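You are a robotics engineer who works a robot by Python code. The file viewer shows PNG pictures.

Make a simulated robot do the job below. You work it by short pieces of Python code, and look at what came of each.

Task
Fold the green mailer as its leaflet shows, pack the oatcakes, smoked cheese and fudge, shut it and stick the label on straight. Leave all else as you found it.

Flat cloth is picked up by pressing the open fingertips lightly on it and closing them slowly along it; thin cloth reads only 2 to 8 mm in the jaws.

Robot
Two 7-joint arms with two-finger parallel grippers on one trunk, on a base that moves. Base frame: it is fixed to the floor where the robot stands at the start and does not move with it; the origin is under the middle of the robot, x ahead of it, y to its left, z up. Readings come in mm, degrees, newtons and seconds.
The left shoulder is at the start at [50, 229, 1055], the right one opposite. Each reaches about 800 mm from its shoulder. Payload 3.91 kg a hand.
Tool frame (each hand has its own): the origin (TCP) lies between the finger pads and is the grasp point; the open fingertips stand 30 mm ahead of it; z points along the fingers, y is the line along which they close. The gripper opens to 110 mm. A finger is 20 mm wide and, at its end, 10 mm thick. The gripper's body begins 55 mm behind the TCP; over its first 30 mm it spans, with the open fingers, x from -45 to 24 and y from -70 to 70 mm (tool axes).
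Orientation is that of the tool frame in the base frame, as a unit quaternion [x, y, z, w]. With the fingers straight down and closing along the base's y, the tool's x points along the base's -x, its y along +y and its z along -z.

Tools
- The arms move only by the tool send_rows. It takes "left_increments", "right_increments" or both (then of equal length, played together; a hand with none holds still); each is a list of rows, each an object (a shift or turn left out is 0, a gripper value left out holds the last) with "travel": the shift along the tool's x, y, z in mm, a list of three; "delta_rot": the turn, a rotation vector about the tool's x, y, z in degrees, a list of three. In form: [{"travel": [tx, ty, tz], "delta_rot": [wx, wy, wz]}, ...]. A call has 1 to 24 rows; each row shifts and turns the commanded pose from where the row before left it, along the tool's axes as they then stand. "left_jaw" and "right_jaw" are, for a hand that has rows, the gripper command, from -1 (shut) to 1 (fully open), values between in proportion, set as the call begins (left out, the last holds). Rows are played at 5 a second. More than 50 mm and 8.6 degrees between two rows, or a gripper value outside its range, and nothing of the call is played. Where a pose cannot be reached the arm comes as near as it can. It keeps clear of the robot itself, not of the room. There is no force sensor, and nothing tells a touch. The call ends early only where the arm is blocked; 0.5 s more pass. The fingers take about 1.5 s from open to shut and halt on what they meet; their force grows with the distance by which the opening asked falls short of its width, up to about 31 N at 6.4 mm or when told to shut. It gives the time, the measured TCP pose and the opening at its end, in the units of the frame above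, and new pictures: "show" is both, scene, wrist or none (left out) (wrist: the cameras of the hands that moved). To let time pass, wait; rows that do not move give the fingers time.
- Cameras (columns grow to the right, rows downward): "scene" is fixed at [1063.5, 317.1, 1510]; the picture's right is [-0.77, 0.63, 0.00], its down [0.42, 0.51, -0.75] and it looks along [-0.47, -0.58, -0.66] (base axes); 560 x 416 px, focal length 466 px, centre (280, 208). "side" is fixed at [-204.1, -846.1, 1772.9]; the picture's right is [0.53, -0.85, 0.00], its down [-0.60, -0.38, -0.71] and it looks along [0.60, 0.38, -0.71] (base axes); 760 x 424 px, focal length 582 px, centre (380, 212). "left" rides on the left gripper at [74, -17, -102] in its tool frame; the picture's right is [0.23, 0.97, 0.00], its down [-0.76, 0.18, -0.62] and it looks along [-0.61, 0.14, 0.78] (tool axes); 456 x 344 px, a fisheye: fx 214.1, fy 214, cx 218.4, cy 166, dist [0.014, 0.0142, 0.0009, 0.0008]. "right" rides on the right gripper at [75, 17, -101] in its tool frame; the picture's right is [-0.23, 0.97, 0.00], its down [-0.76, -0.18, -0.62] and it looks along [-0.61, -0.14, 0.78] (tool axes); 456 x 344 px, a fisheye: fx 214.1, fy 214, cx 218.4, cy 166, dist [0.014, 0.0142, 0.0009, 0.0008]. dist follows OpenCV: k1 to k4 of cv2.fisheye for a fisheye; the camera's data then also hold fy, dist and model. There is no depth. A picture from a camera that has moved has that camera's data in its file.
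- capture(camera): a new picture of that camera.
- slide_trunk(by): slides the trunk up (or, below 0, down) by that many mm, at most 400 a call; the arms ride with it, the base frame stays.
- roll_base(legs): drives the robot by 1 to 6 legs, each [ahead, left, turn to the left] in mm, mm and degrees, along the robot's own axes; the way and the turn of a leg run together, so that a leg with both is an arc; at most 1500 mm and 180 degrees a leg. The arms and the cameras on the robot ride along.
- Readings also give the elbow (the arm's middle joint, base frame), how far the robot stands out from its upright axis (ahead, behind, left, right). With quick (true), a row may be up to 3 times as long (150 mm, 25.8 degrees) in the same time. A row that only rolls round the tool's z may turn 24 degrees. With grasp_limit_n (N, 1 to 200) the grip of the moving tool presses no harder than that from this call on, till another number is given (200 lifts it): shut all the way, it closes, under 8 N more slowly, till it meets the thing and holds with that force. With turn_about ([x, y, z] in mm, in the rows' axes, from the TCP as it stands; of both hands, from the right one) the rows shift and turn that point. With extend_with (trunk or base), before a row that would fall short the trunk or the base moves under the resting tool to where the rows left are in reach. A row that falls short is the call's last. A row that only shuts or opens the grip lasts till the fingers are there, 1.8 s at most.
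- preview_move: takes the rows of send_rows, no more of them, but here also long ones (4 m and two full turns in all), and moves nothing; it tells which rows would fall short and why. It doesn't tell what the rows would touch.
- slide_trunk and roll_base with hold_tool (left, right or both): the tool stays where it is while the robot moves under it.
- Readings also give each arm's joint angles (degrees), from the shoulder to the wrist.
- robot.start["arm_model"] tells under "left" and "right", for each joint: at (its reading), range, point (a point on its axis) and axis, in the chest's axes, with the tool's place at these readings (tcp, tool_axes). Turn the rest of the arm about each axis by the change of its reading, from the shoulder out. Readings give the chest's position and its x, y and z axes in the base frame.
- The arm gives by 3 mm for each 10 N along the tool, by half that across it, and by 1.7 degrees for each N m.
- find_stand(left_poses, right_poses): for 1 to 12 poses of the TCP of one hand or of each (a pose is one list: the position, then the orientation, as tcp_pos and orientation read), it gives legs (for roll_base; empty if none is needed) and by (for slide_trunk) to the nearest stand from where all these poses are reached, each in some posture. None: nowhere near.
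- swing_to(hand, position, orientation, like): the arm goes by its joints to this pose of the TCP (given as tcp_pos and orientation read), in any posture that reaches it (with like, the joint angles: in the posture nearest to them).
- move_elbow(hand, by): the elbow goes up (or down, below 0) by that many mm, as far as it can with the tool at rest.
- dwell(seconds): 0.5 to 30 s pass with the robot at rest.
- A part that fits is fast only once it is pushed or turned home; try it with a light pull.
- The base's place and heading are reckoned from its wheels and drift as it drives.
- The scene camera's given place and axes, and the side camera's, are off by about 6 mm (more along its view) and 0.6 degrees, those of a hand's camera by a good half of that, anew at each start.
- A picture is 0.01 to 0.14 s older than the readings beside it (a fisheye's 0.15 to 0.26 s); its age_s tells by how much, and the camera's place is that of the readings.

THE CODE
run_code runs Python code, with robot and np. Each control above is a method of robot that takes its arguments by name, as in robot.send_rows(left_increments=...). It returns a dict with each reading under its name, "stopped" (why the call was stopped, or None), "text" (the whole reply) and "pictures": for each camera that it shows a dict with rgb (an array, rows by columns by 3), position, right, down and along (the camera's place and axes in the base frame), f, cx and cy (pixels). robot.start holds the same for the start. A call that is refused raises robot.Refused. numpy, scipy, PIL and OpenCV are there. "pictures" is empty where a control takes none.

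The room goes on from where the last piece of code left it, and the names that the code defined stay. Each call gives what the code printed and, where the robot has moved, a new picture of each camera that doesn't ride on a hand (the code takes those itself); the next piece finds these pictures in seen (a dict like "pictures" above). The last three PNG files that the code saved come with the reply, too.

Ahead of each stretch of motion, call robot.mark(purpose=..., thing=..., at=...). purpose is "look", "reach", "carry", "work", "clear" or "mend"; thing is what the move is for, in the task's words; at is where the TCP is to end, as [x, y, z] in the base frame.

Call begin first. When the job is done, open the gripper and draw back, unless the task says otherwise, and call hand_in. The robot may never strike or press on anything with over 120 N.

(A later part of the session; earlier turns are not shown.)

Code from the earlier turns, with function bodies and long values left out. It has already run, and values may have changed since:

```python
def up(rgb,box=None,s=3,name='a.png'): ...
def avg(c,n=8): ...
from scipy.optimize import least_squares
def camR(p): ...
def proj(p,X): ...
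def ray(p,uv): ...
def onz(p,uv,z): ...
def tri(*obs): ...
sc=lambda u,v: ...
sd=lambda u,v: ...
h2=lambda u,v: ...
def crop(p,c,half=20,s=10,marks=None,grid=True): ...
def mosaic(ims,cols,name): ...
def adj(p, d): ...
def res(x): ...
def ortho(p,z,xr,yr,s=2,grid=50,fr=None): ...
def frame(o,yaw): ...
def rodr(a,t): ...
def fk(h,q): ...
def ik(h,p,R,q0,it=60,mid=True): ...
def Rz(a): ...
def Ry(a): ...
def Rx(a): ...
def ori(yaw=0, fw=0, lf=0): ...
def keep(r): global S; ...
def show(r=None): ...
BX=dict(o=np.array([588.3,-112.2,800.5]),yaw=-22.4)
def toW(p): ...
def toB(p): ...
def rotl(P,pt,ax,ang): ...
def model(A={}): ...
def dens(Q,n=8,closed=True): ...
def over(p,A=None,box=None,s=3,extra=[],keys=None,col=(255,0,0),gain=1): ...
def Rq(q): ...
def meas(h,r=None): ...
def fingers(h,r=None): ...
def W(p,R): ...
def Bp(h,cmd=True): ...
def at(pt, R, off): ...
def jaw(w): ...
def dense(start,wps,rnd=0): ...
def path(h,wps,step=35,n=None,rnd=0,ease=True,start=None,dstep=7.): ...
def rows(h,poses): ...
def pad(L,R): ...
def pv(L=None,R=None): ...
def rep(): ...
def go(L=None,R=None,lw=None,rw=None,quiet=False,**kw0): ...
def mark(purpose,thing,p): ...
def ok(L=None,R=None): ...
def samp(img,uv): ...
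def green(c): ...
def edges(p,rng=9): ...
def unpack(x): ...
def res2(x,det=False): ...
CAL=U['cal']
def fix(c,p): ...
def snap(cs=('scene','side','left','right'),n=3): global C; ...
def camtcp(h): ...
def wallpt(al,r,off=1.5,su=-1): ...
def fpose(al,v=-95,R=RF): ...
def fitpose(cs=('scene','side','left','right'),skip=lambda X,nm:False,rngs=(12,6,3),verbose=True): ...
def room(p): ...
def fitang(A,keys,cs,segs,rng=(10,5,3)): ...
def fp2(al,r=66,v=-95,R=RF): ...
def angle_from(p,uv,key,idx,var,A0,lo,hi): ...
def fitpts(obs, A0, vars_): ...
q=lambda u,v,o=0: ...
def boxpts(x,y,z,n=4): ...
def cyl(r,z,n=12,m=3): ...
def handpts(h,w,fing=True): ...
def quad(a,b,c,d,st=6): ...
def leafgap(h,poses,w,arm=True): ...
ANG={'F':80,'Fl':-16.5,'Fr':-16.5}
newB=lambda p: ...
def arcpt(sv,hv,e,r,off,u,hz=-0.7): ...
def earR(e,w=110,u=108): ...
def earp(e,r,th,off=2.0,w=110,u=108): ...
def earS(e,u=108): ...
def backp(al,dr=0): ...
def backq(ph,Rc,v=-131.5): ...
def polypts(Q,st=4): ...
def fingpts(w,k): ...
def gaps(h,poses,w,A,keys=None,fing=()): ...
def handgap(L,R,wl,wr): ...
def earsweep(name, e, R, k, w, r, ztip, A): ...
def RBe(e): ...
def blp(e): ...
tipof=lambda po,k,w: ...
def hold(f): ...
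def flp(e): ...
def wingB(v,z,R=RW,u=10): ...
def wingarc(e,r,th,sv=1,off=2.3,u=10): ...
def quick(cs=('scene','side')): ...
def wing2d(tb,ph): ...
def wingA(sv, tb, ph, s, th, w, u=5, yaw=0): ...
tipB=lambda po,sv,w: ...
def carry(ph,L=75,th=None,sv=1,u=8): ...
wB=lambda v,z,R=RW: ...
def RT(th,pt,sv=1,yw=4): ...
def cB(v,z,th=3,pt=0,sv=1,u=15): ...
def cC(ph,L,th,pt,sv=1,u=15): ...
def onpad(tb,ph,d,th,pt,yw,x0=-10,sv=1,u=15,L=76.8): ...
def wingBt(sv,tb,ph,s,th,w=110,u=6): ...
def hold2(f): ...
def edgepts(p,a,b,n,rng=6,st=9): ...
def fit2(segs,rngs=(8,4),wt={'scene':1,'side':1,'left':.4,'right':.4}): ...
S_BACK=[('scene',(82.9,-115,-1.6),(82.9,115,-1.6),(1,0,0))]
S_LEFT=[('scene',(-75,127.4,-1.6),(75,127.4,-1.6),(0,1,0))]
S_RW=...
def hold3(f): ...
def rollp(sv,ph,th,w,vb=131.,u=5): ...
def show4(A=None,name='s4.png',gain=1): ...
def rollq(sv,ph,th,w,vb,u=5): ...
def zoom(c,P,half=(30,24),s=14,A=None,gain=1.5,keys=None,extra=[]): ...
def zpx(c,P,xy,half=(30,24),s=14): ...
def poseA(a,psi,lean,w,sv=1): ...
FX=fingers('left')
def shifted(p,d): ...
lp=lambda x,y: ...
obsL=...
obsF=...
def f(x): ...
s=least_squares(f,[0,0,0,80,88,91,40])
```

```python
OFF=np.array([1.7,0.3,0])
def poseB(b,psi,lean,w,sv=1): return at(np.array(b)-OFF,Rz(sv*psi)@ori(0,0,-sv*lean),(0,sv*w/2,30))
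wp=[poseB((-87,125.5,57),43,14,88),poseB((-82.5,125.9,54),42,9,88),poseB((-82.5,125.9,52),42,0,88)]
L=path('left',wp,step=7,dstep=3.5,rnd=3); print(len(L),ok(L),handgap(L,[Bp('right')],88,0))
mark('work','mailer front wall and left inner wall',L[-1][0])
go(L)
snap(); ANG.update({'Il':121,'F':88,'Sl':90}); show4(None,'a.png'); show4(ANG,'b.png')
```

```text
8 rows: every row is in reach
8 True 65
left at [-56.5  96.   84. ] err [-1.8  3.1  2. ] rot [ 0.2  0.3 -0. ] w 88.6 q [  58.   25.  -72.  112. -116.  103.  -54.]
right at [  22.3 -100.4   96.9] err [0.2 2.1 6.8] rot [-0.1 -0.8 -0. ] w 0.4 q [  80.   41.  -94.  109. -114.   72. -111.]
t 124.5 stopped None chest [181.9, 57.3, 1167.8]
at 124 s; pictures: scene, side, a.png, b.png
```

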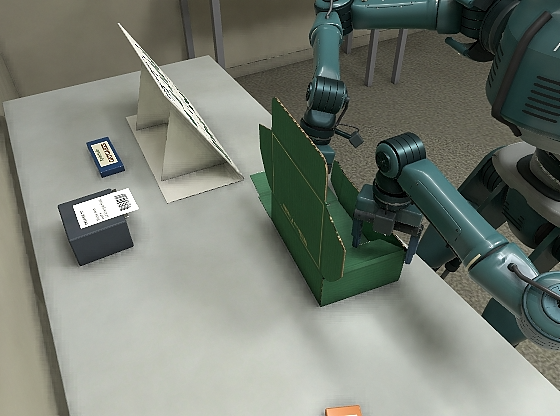

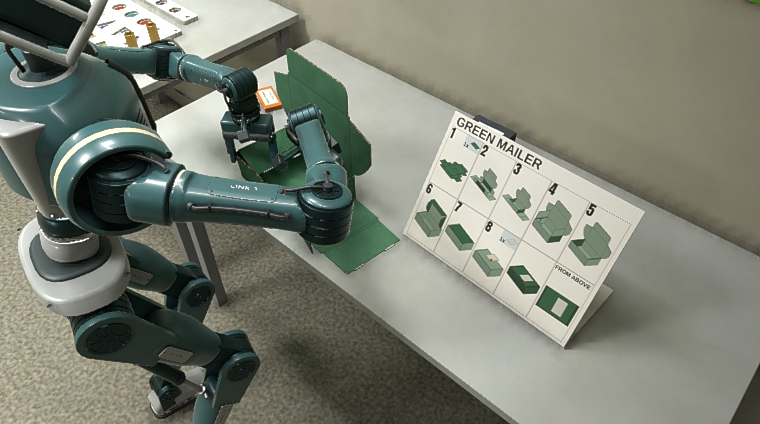

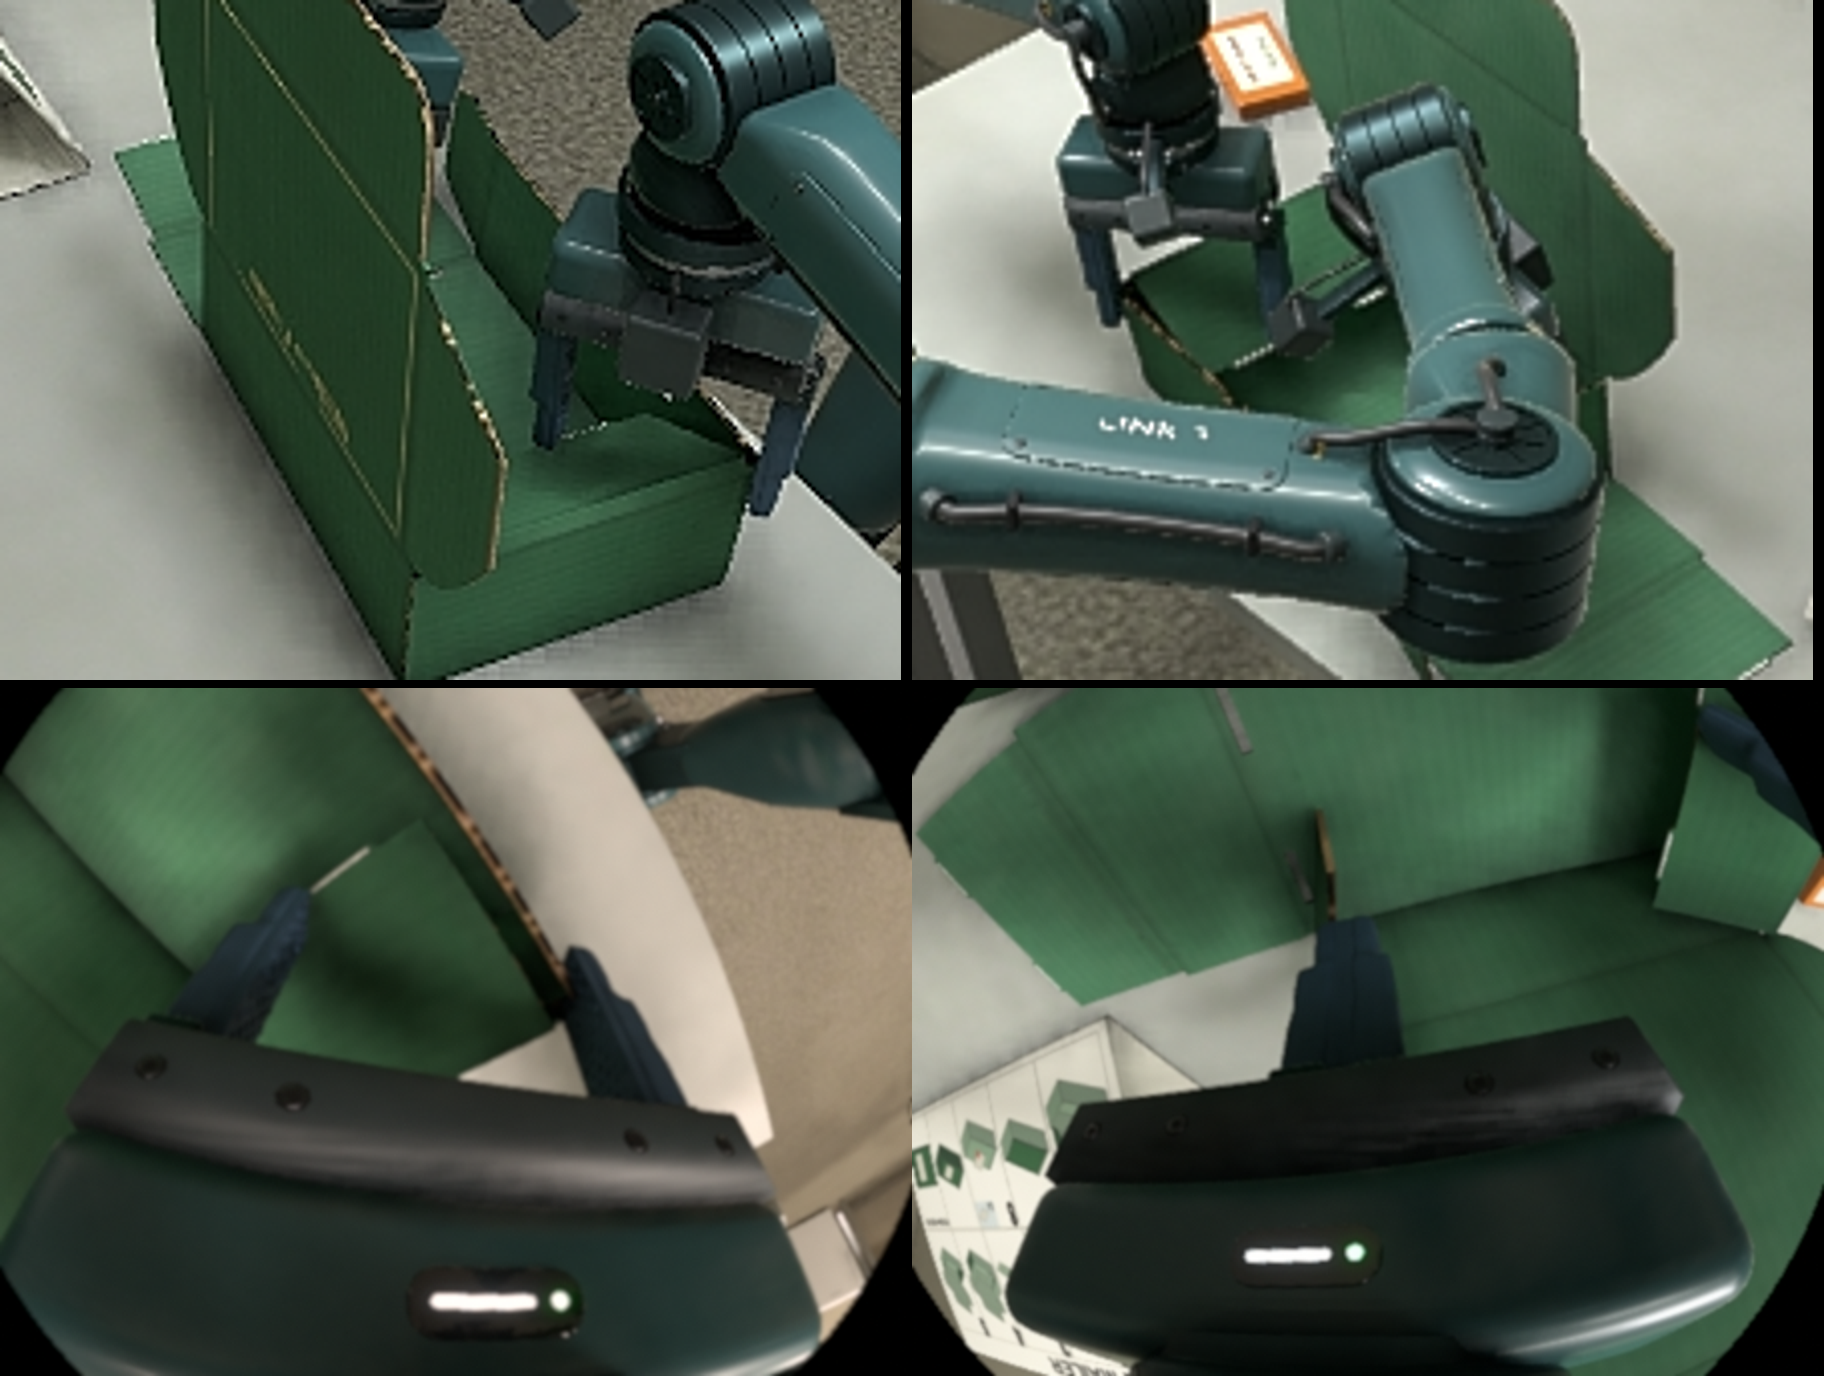

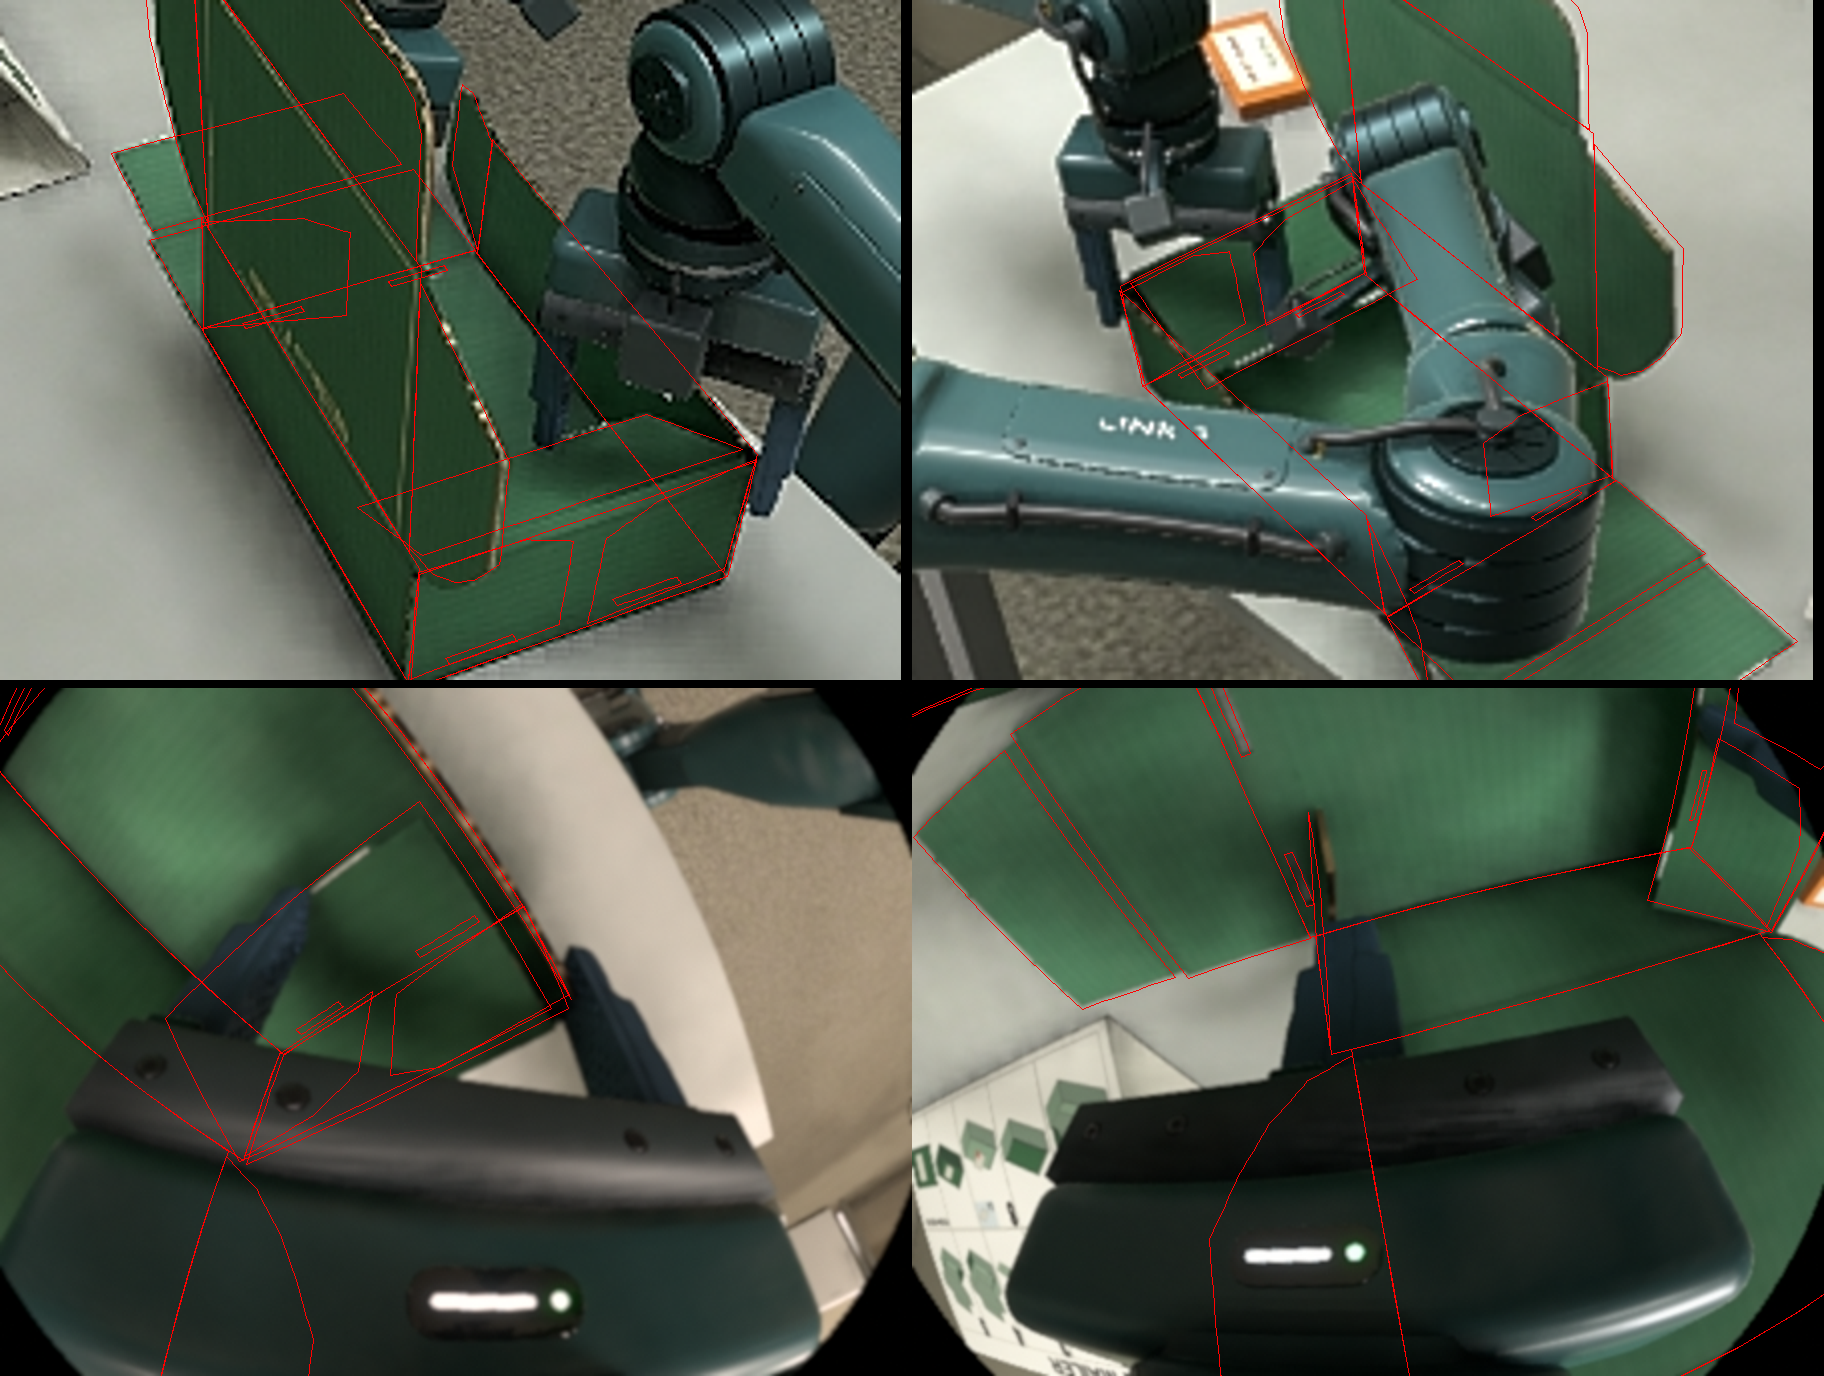

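```python
snap(n=6)
fit2(S_BACK+S_LEFT+S_RW)
ANG.update({'F':88.5,'Sl':88,'Il':119})
FX=fingers('left')
mosaic([over(C['left'],None,(220,110,340,200),7,gain=2.2),over(C['left'],ANG,(220,110,340,200),7,gain=2.2,keys=['F','Sl','Il'],extra=FX),zoom('scene',(-80,115,60),A=ANG,keys=['F','Sl','Il'],extra=FX),zoom('side',(-80,115,60),A=ANG,keys=['F','Sl','Il'],extra=FX)],2,'a.png')
mosaic([zoom('scene',(-80,115,60),gain=2.2),zoom('side',(-80,115,60),gain=2.2),zoom('scene',(80,120,50),gain=2.2),zoom('scene',(80,120,50),A=ANG,gain=2.2,keys=['B','Sl'])],2,'b.png')
print([toB(f) for f in FX]); print(camtcp('left'))
```

```text
pose [ 577.9 -129.6  -16.5] moved [1.  0.2 0. ] -0.57 [25, 16, 7, 5, 4, 7, 7, 5, 4, 6] 0.2
[array([[-21.2,  69.3,  93.7],
       [-21.3,  69.5,  53.7],
       [-36.1,  55.9,  53.7],
       [-35.9,  55.8,  93.7]]), array([[-81. , 134.6,  94.3],
       [-81.2, 134.8,  54.3],
       [-96. , 121.2,  54.3],
       [-95.8, 121.1,  94.3]])]
[-56.1  93.1  84.3]
at 124 s; pictures: a.png, b.png
```

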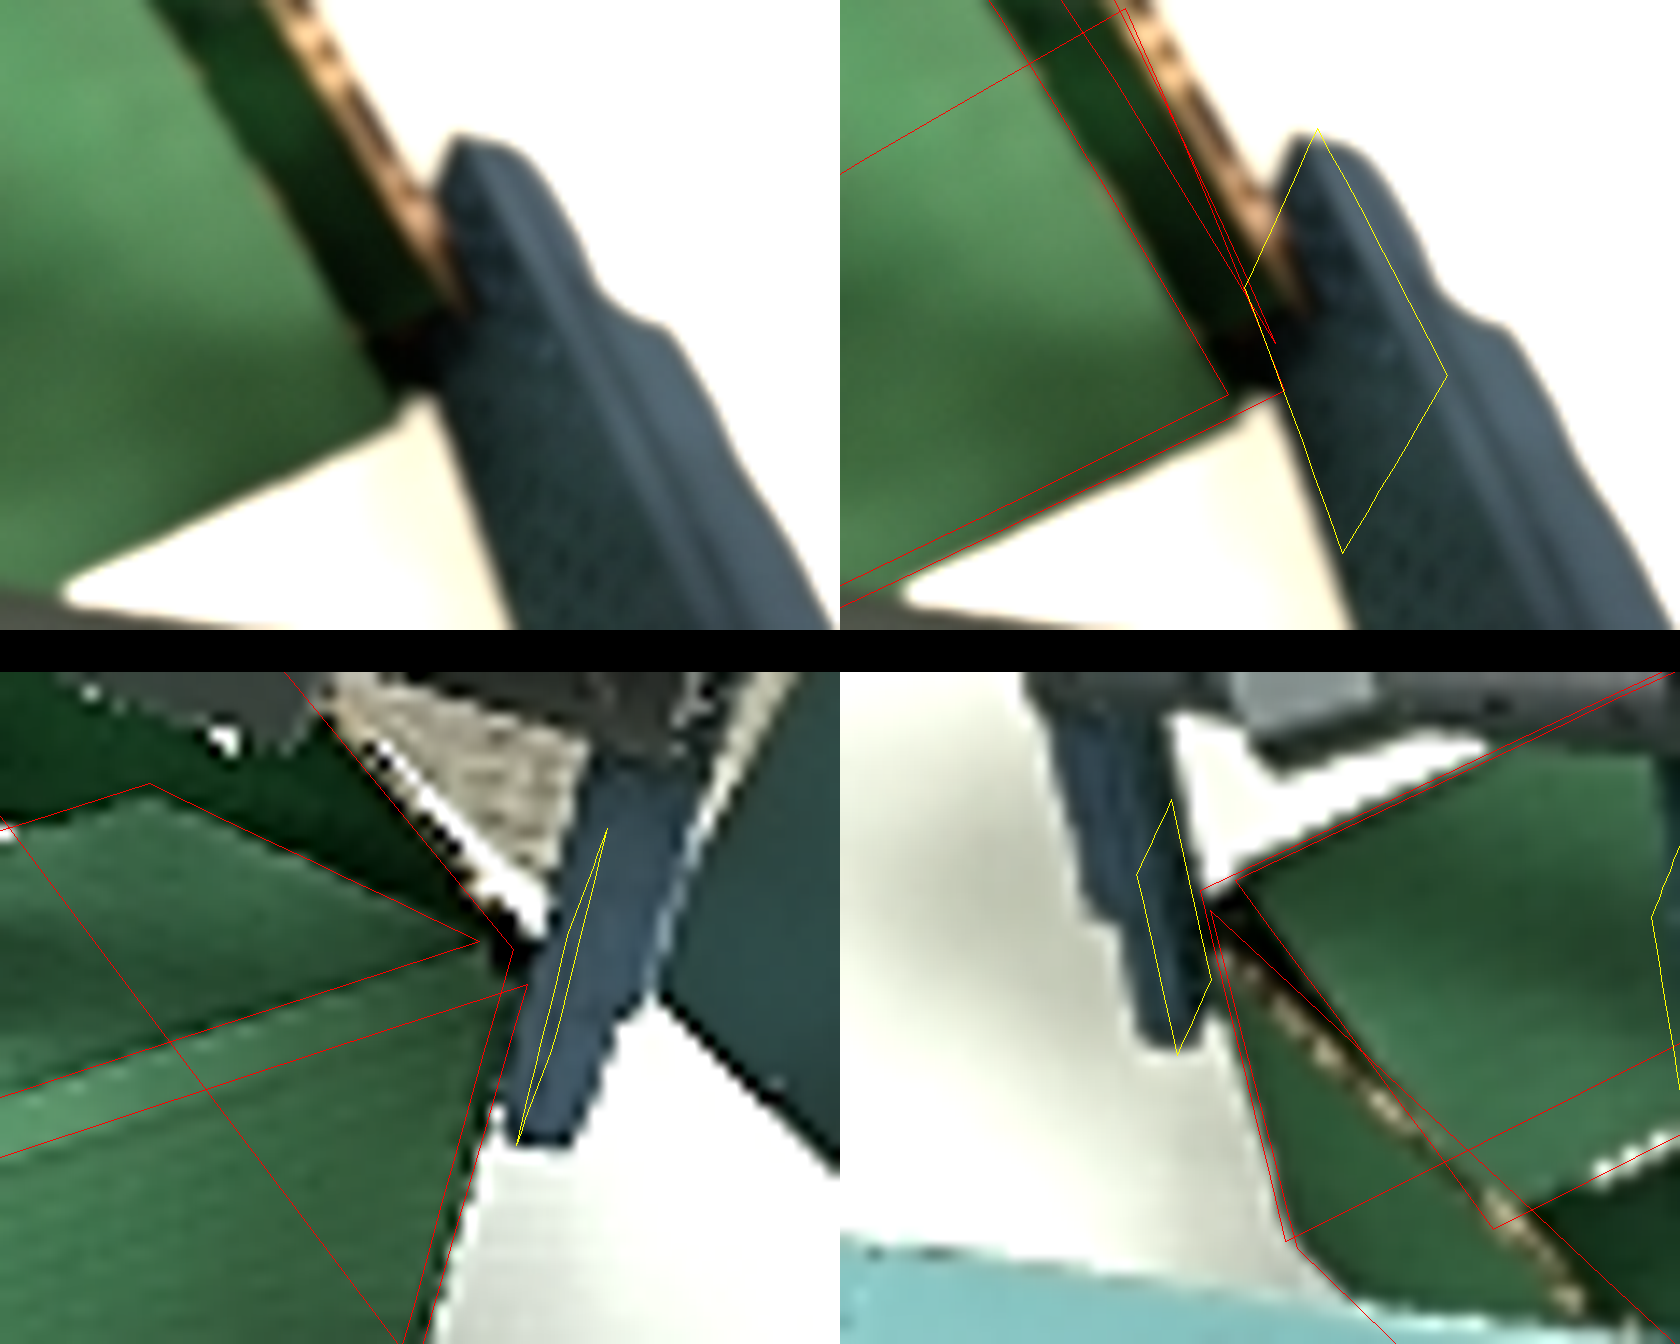

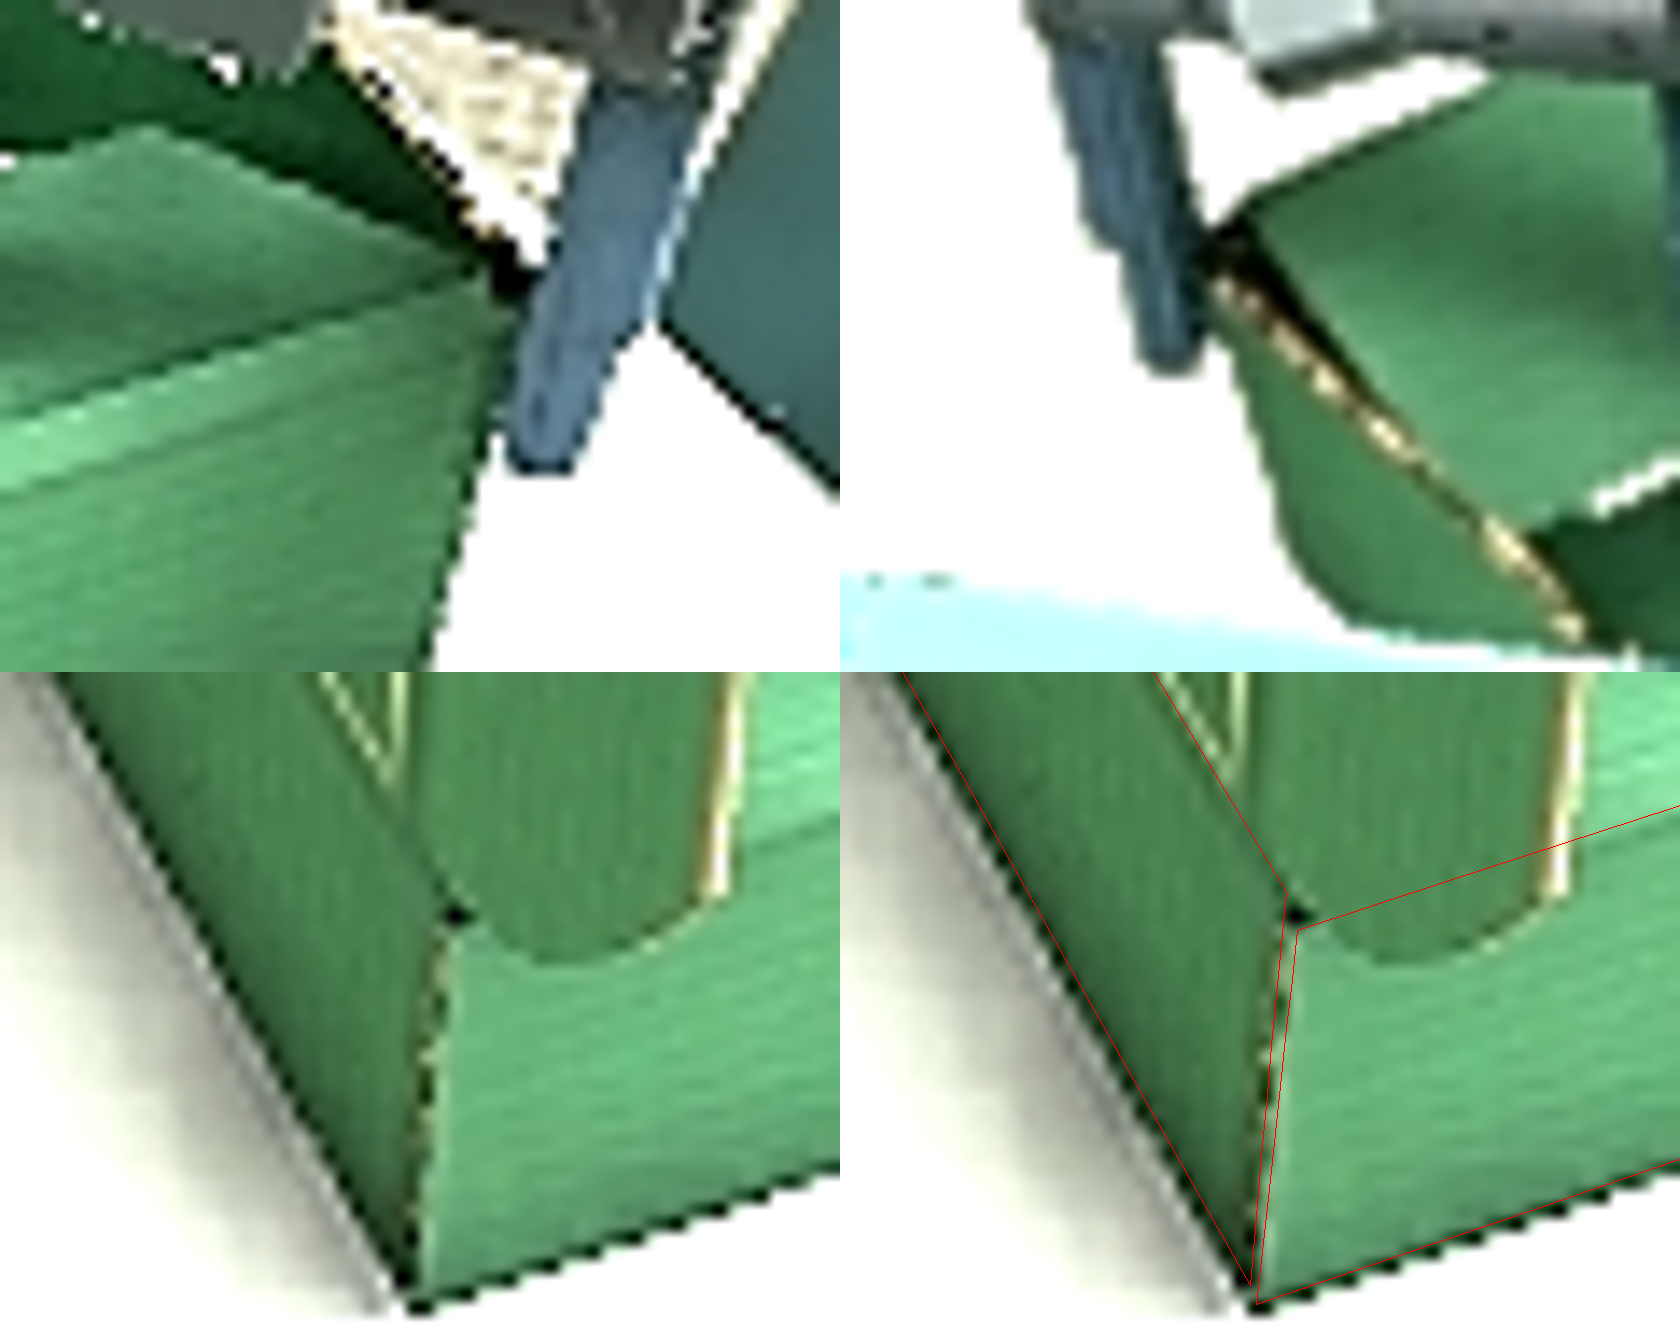

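```python
p,R=meas('left'); q=lambda x,y:np.array([220+x/7,110+y/7])
cl=C['left']; o=R.T@(np.array(cl['position'])-p)
def tool(uv,ax,val):
    d=R.T@ray(cl,uv); return o+d*(val-o[ax])/d[ax]
print('pad tip corners',tool(q(458,135),2,30),tool(q(405,270),2,30),'pad left edge',tool(q(440,400),1,44.3),tool(q(510,625),1,44.3))
print('post on pad plane',tool(q(472,310),1,44.3))
for zt in(4,7,10): print(zt,'post',tool(q(472,310),2,zt),'side edge',tool(q(405,405),2,zt),'spine',tool(q(395,425),2,zt-3))
```

```text
pad tip corners [ 8.8 42.6 30. ] [-7.8 43.4 30. ] pad left edge [-11.   44.3  12.3] [-12.1  44.3 -16.5]
post on pad plane [-1.7 44.3 14.7]
4 post [ 4.8 38.3  4. ] side edge [-6.5 36.5  4. ] spine [-6.7 34.9  1. ]
7 post [ 3. 40.  7.] side edge [-8.6 38.2  7. ] spine [-8.9 36.5  4. ]
10 post [ 1.2 41.7 10. ] side edge [-10.8  39.8  10. ] spine [-11.1  38.2   7. ]
at 124 s; pictures: none, as the robot has not moved
```

```python
print('B now',tipB(Bp('left'),1,88)+OFF)
tab=[(73.3,40,(-82,127.4,47)),(58.6,35,(-80.5,128.2,44)),(43.9,28,(-79.5,128.7,42)),(36,20,(-77,129,40)),(36,12,(-68,129.5,36)),(36,5,(-53,129,32)),(36,0,(-36,128.7,29)),(36,0,(-20,128.7,28)),(36,0,(-10,128.7,28))]
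L=[poseB(b,psi,0,w) for w,psi,b in tab]; print(ok(L),handgap(L,[Bp('right')],60,0))
mark('work','mailer left inner wall',L[-1][0])
go(L,lw=36)
snap(); fit2(S_BACK+S_LEFT+S_RW); ANG.update({'Il':152,'F':87,'Sl':89}); show4(None,'a.png'); show4(ANG,'b.png')
```

```text
B now [-84.8 124.8  52. ]
9 rows: every row is in reach
True 75
left at [-13.7 111.3  58.6] err [-2.   0.9  0.6] rot [ 0.3  0.5 -0.2] w 37.1 q [  63.   28.  -79.  103. -113.   93. -104.]
right at [  22.2 -102.1   97.3] err [0.2 0.4 7.2] rot [-0.3 -0.8 -0.2] w 0.4 q [  80.   41.  -94.  109. -114.   72. -111.]
t 126.7 stopped None chest [182.0, 57.0, 1167.8]
pose [ 596.1 -140.1  -25.7] moved [20.4 -4.9  0. ] -9.16 [1, 12, 7, 5, 4, 6, 4, 5, 4, 2] 0.11
at 127 s; pictures: scene, side, a.png, b.png
```

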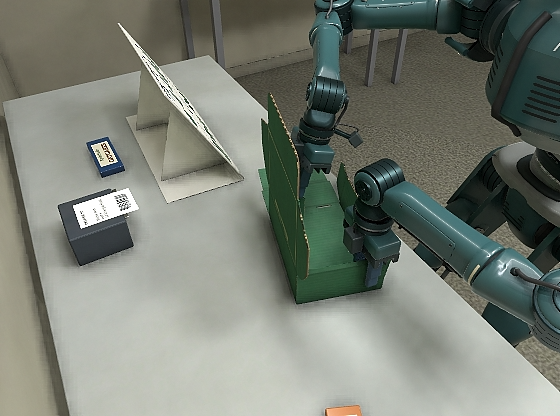

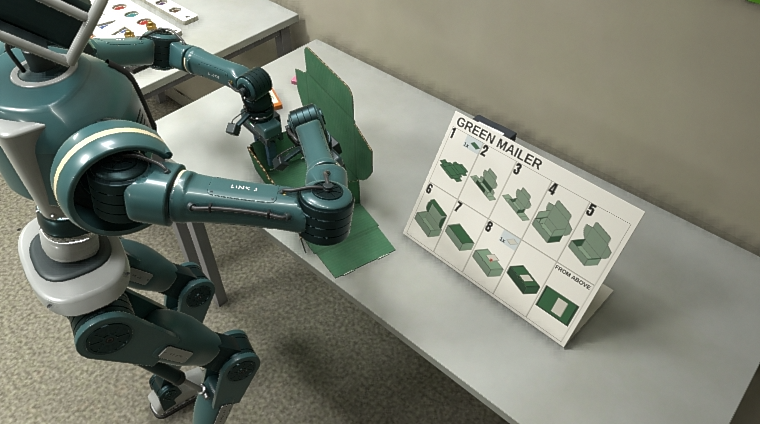

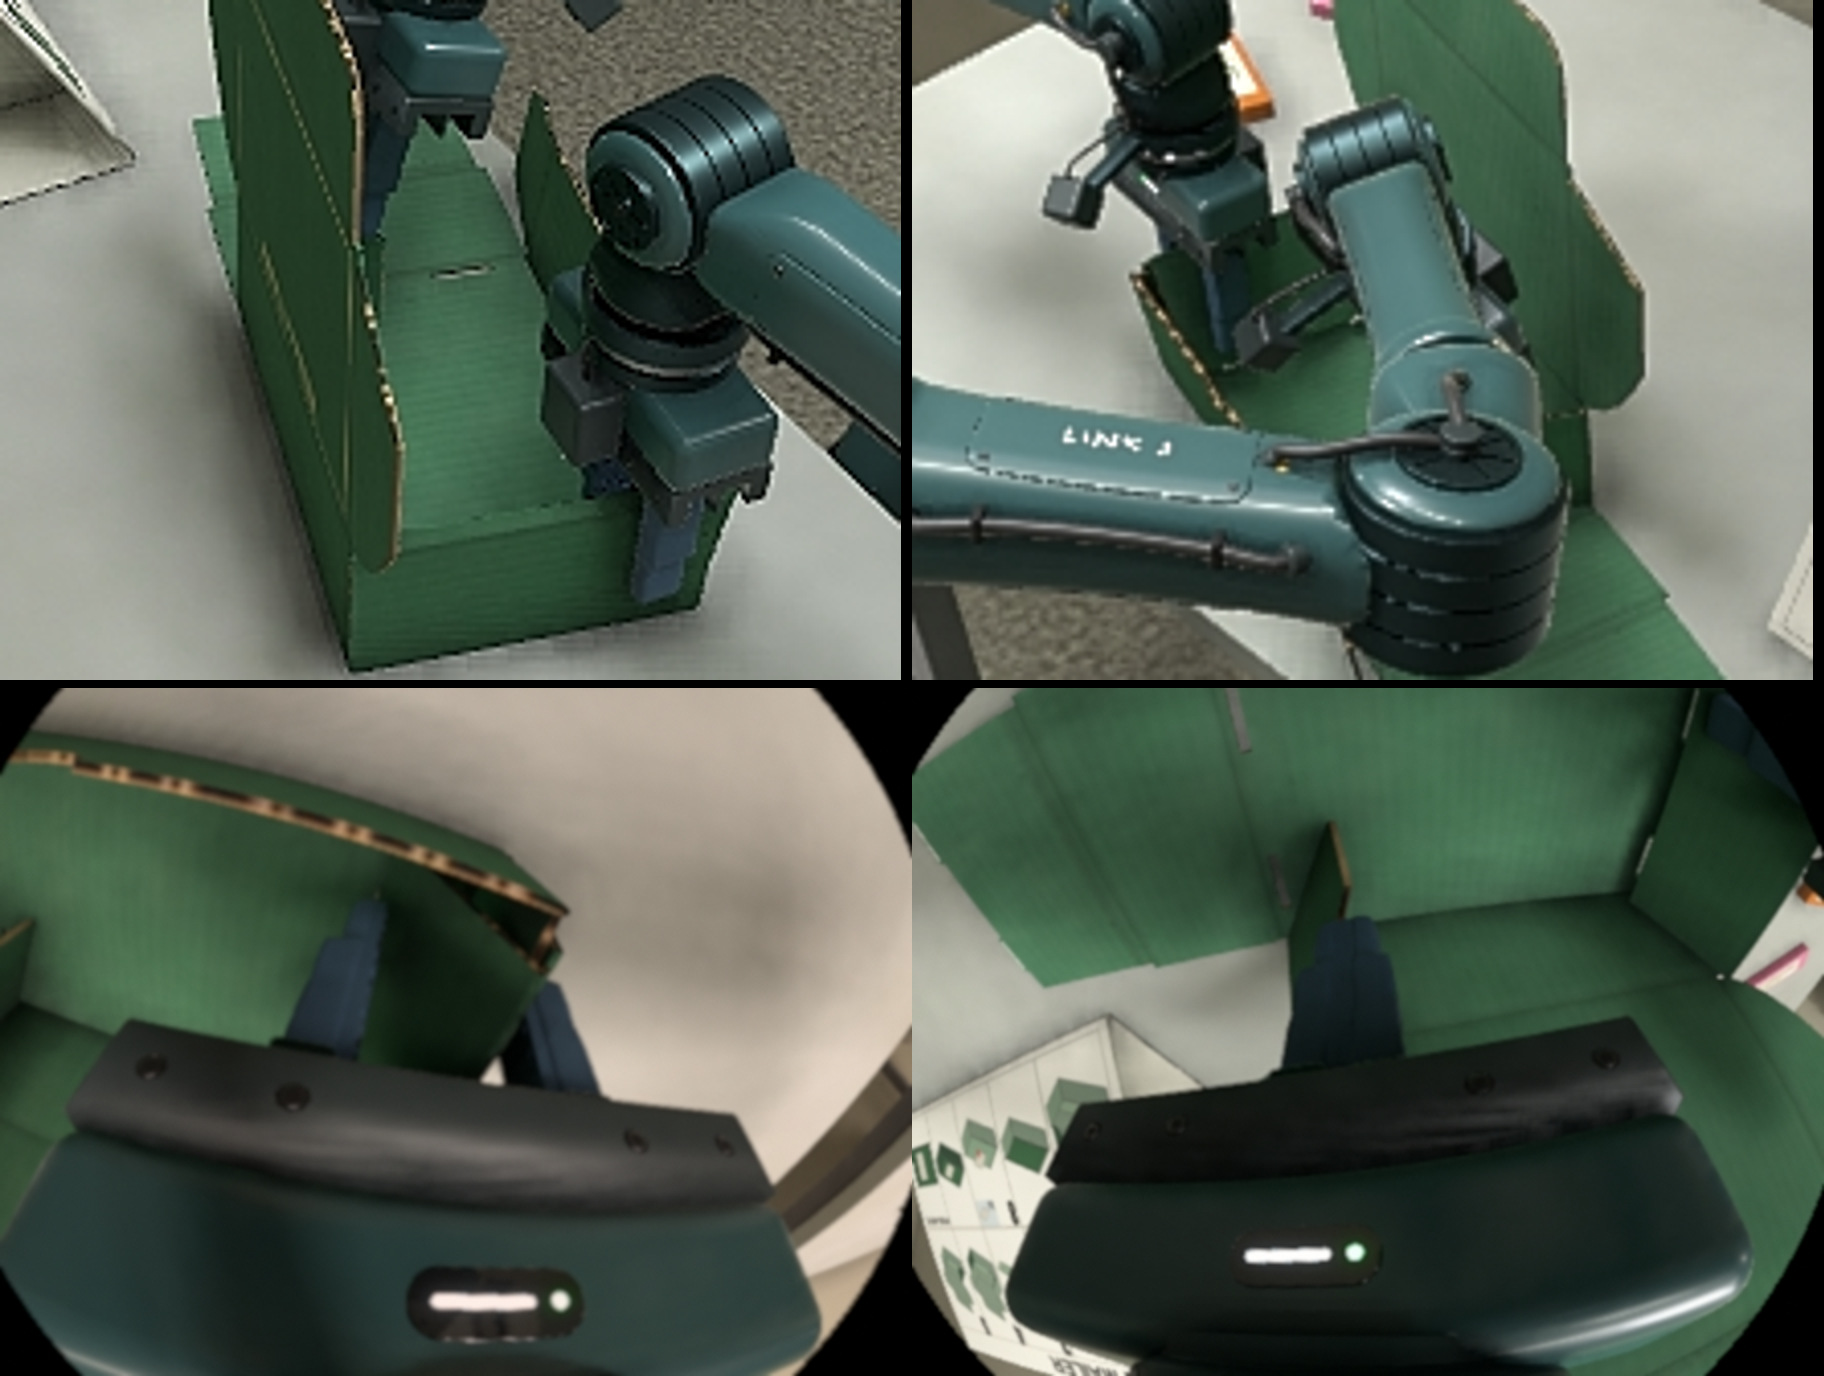

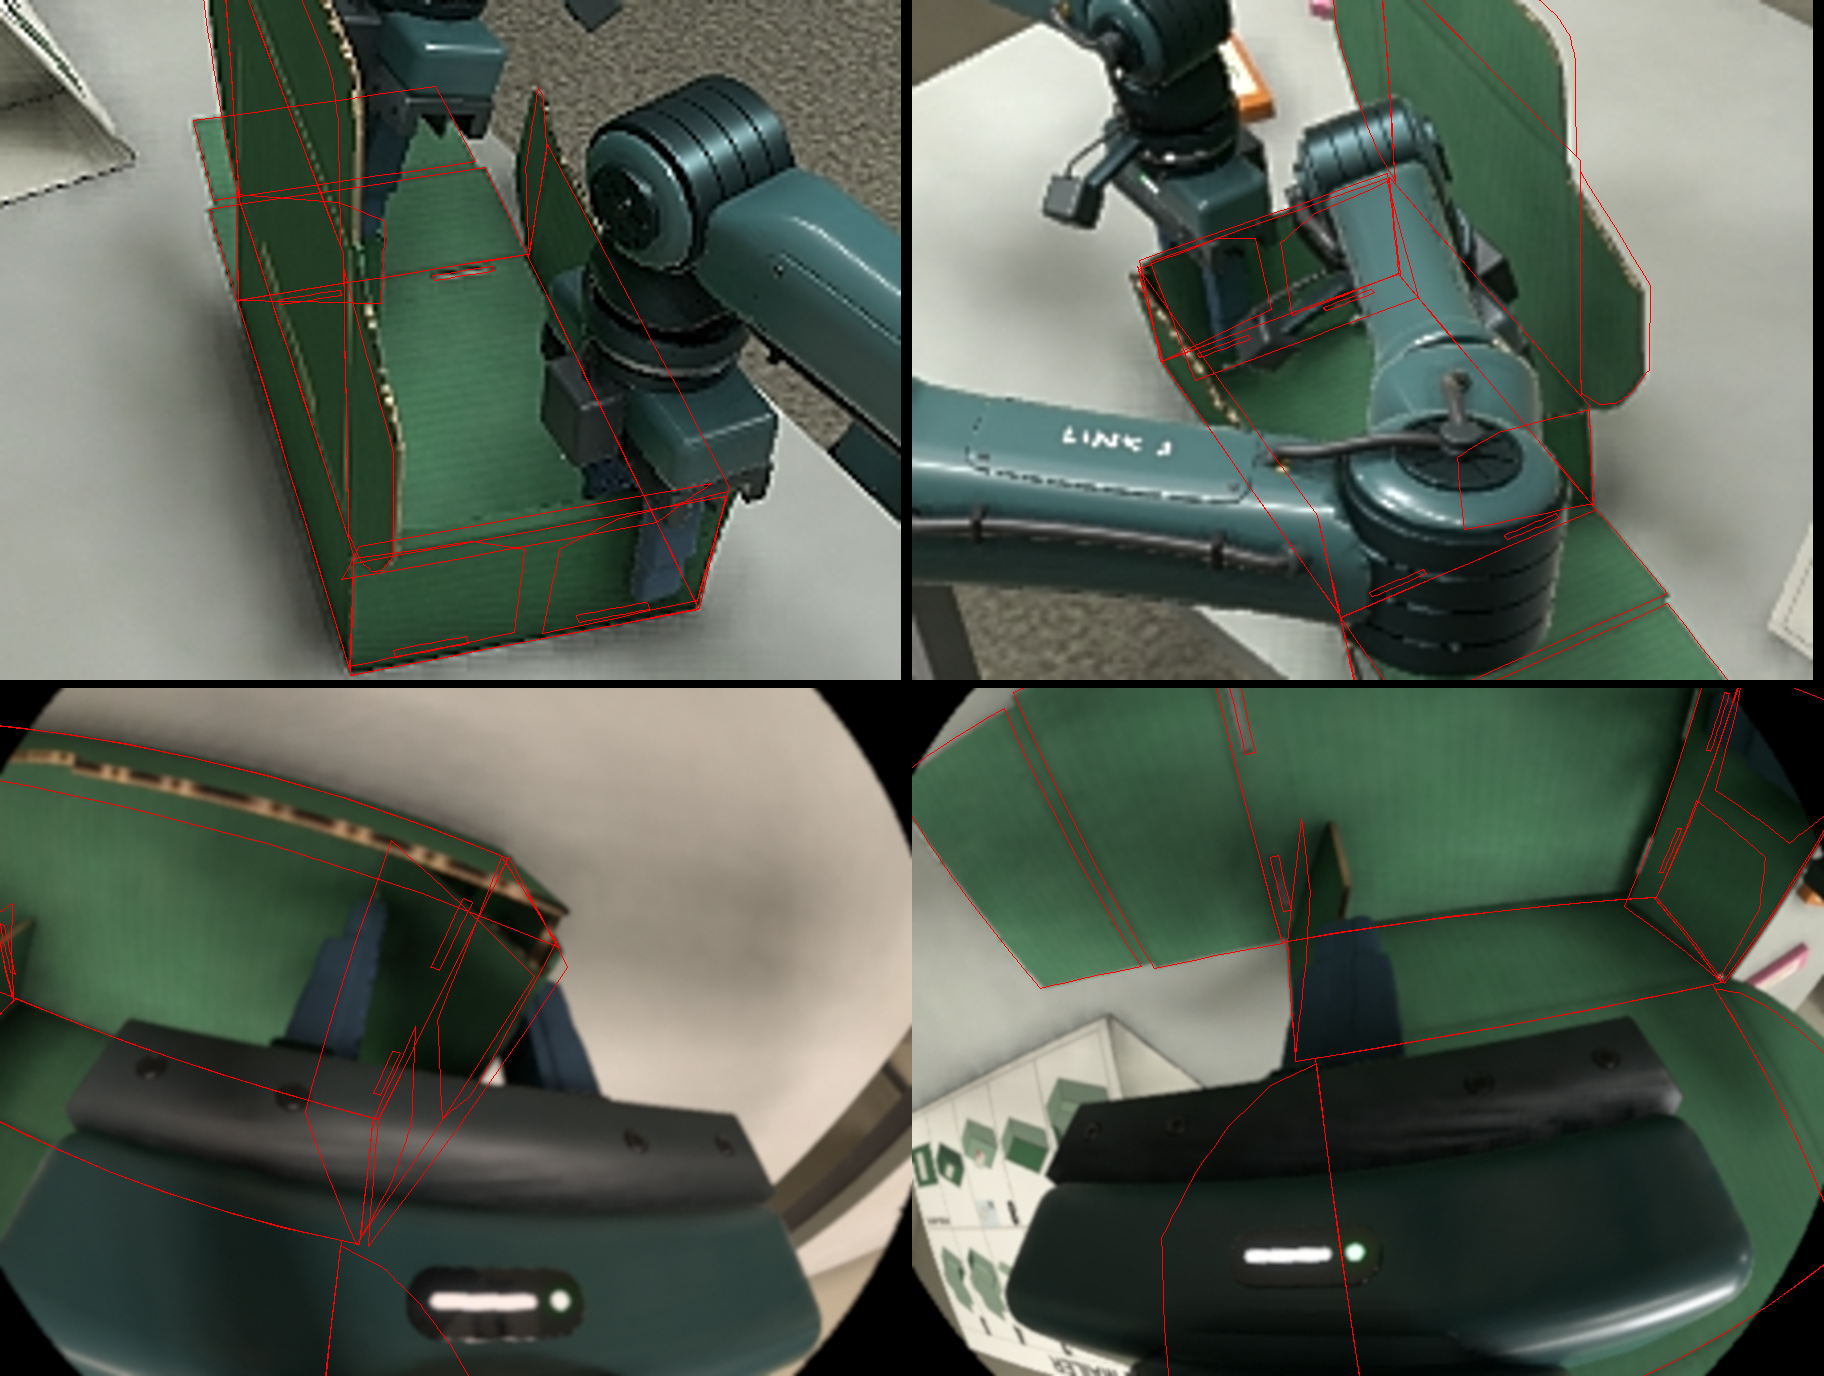

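```python
snap(n=6); fit2(S_BACK+S_LEFT+S_RW,(4,3)); rep()
ANG.update({'F':83,'Sl':90,'Il':155,'Br':113})
FX=fingers('left')
mosaic([over(C['left'],None,(170,60,310,190),6.5,gain=2.4),over(C['left'],ANG,(170,60,310,190),6.5,gain=2.4,keys=['F','Fl','Sl','Il'],extra=FX),over(C['right'],None,(330,0,456,160),5.5,gain=2.4),over(C['right'],ANG,(330,0,456,160),5.5,gain=2.4,keys=['B','Bl','Sl','Il'])],2,'a.png')
print([toB(f) for f in FX])
```

```text
pose [ 594.3 -141.8  -25.5] moved [-0.8 -2.3  0. ] 0.14 [6, 13, 7, 5, 4, 7, 7, 5, 4, 3] 0.14
left at [-51.1 111.7  58.6] err [-2.2  0.6  0.6] rot [ 0.2  0.5 -0.2] w 37.1 q [  63.   28.  -79.  103. -113.   93. -104.]
right at [ 17.9 -93.4  97.3] err [0.1 0.5 7.2] rot [-0.1 -0.8 -0.2] w 0.4 q [  80.   41.  -94.  109. -114.   72. -111.]
t 126.7 stopped None chest [182.0, 57.0, 1167.8]
[array([[-38.2,  94.9,  68.4],
       [-38.6,  95. ,  28.4],
       [-58.4,  91.9,  28.6],
       [-58. ,  91.8,  68.6]]), array([[-43.9, 131.5,  68.6],
       [-44.3, 131.7,  28.6],
       [-64.1, 128.6,  28.8],
       [-63.7, 128.5,  68.8]])]
at 127 s; pictures: a.png
```

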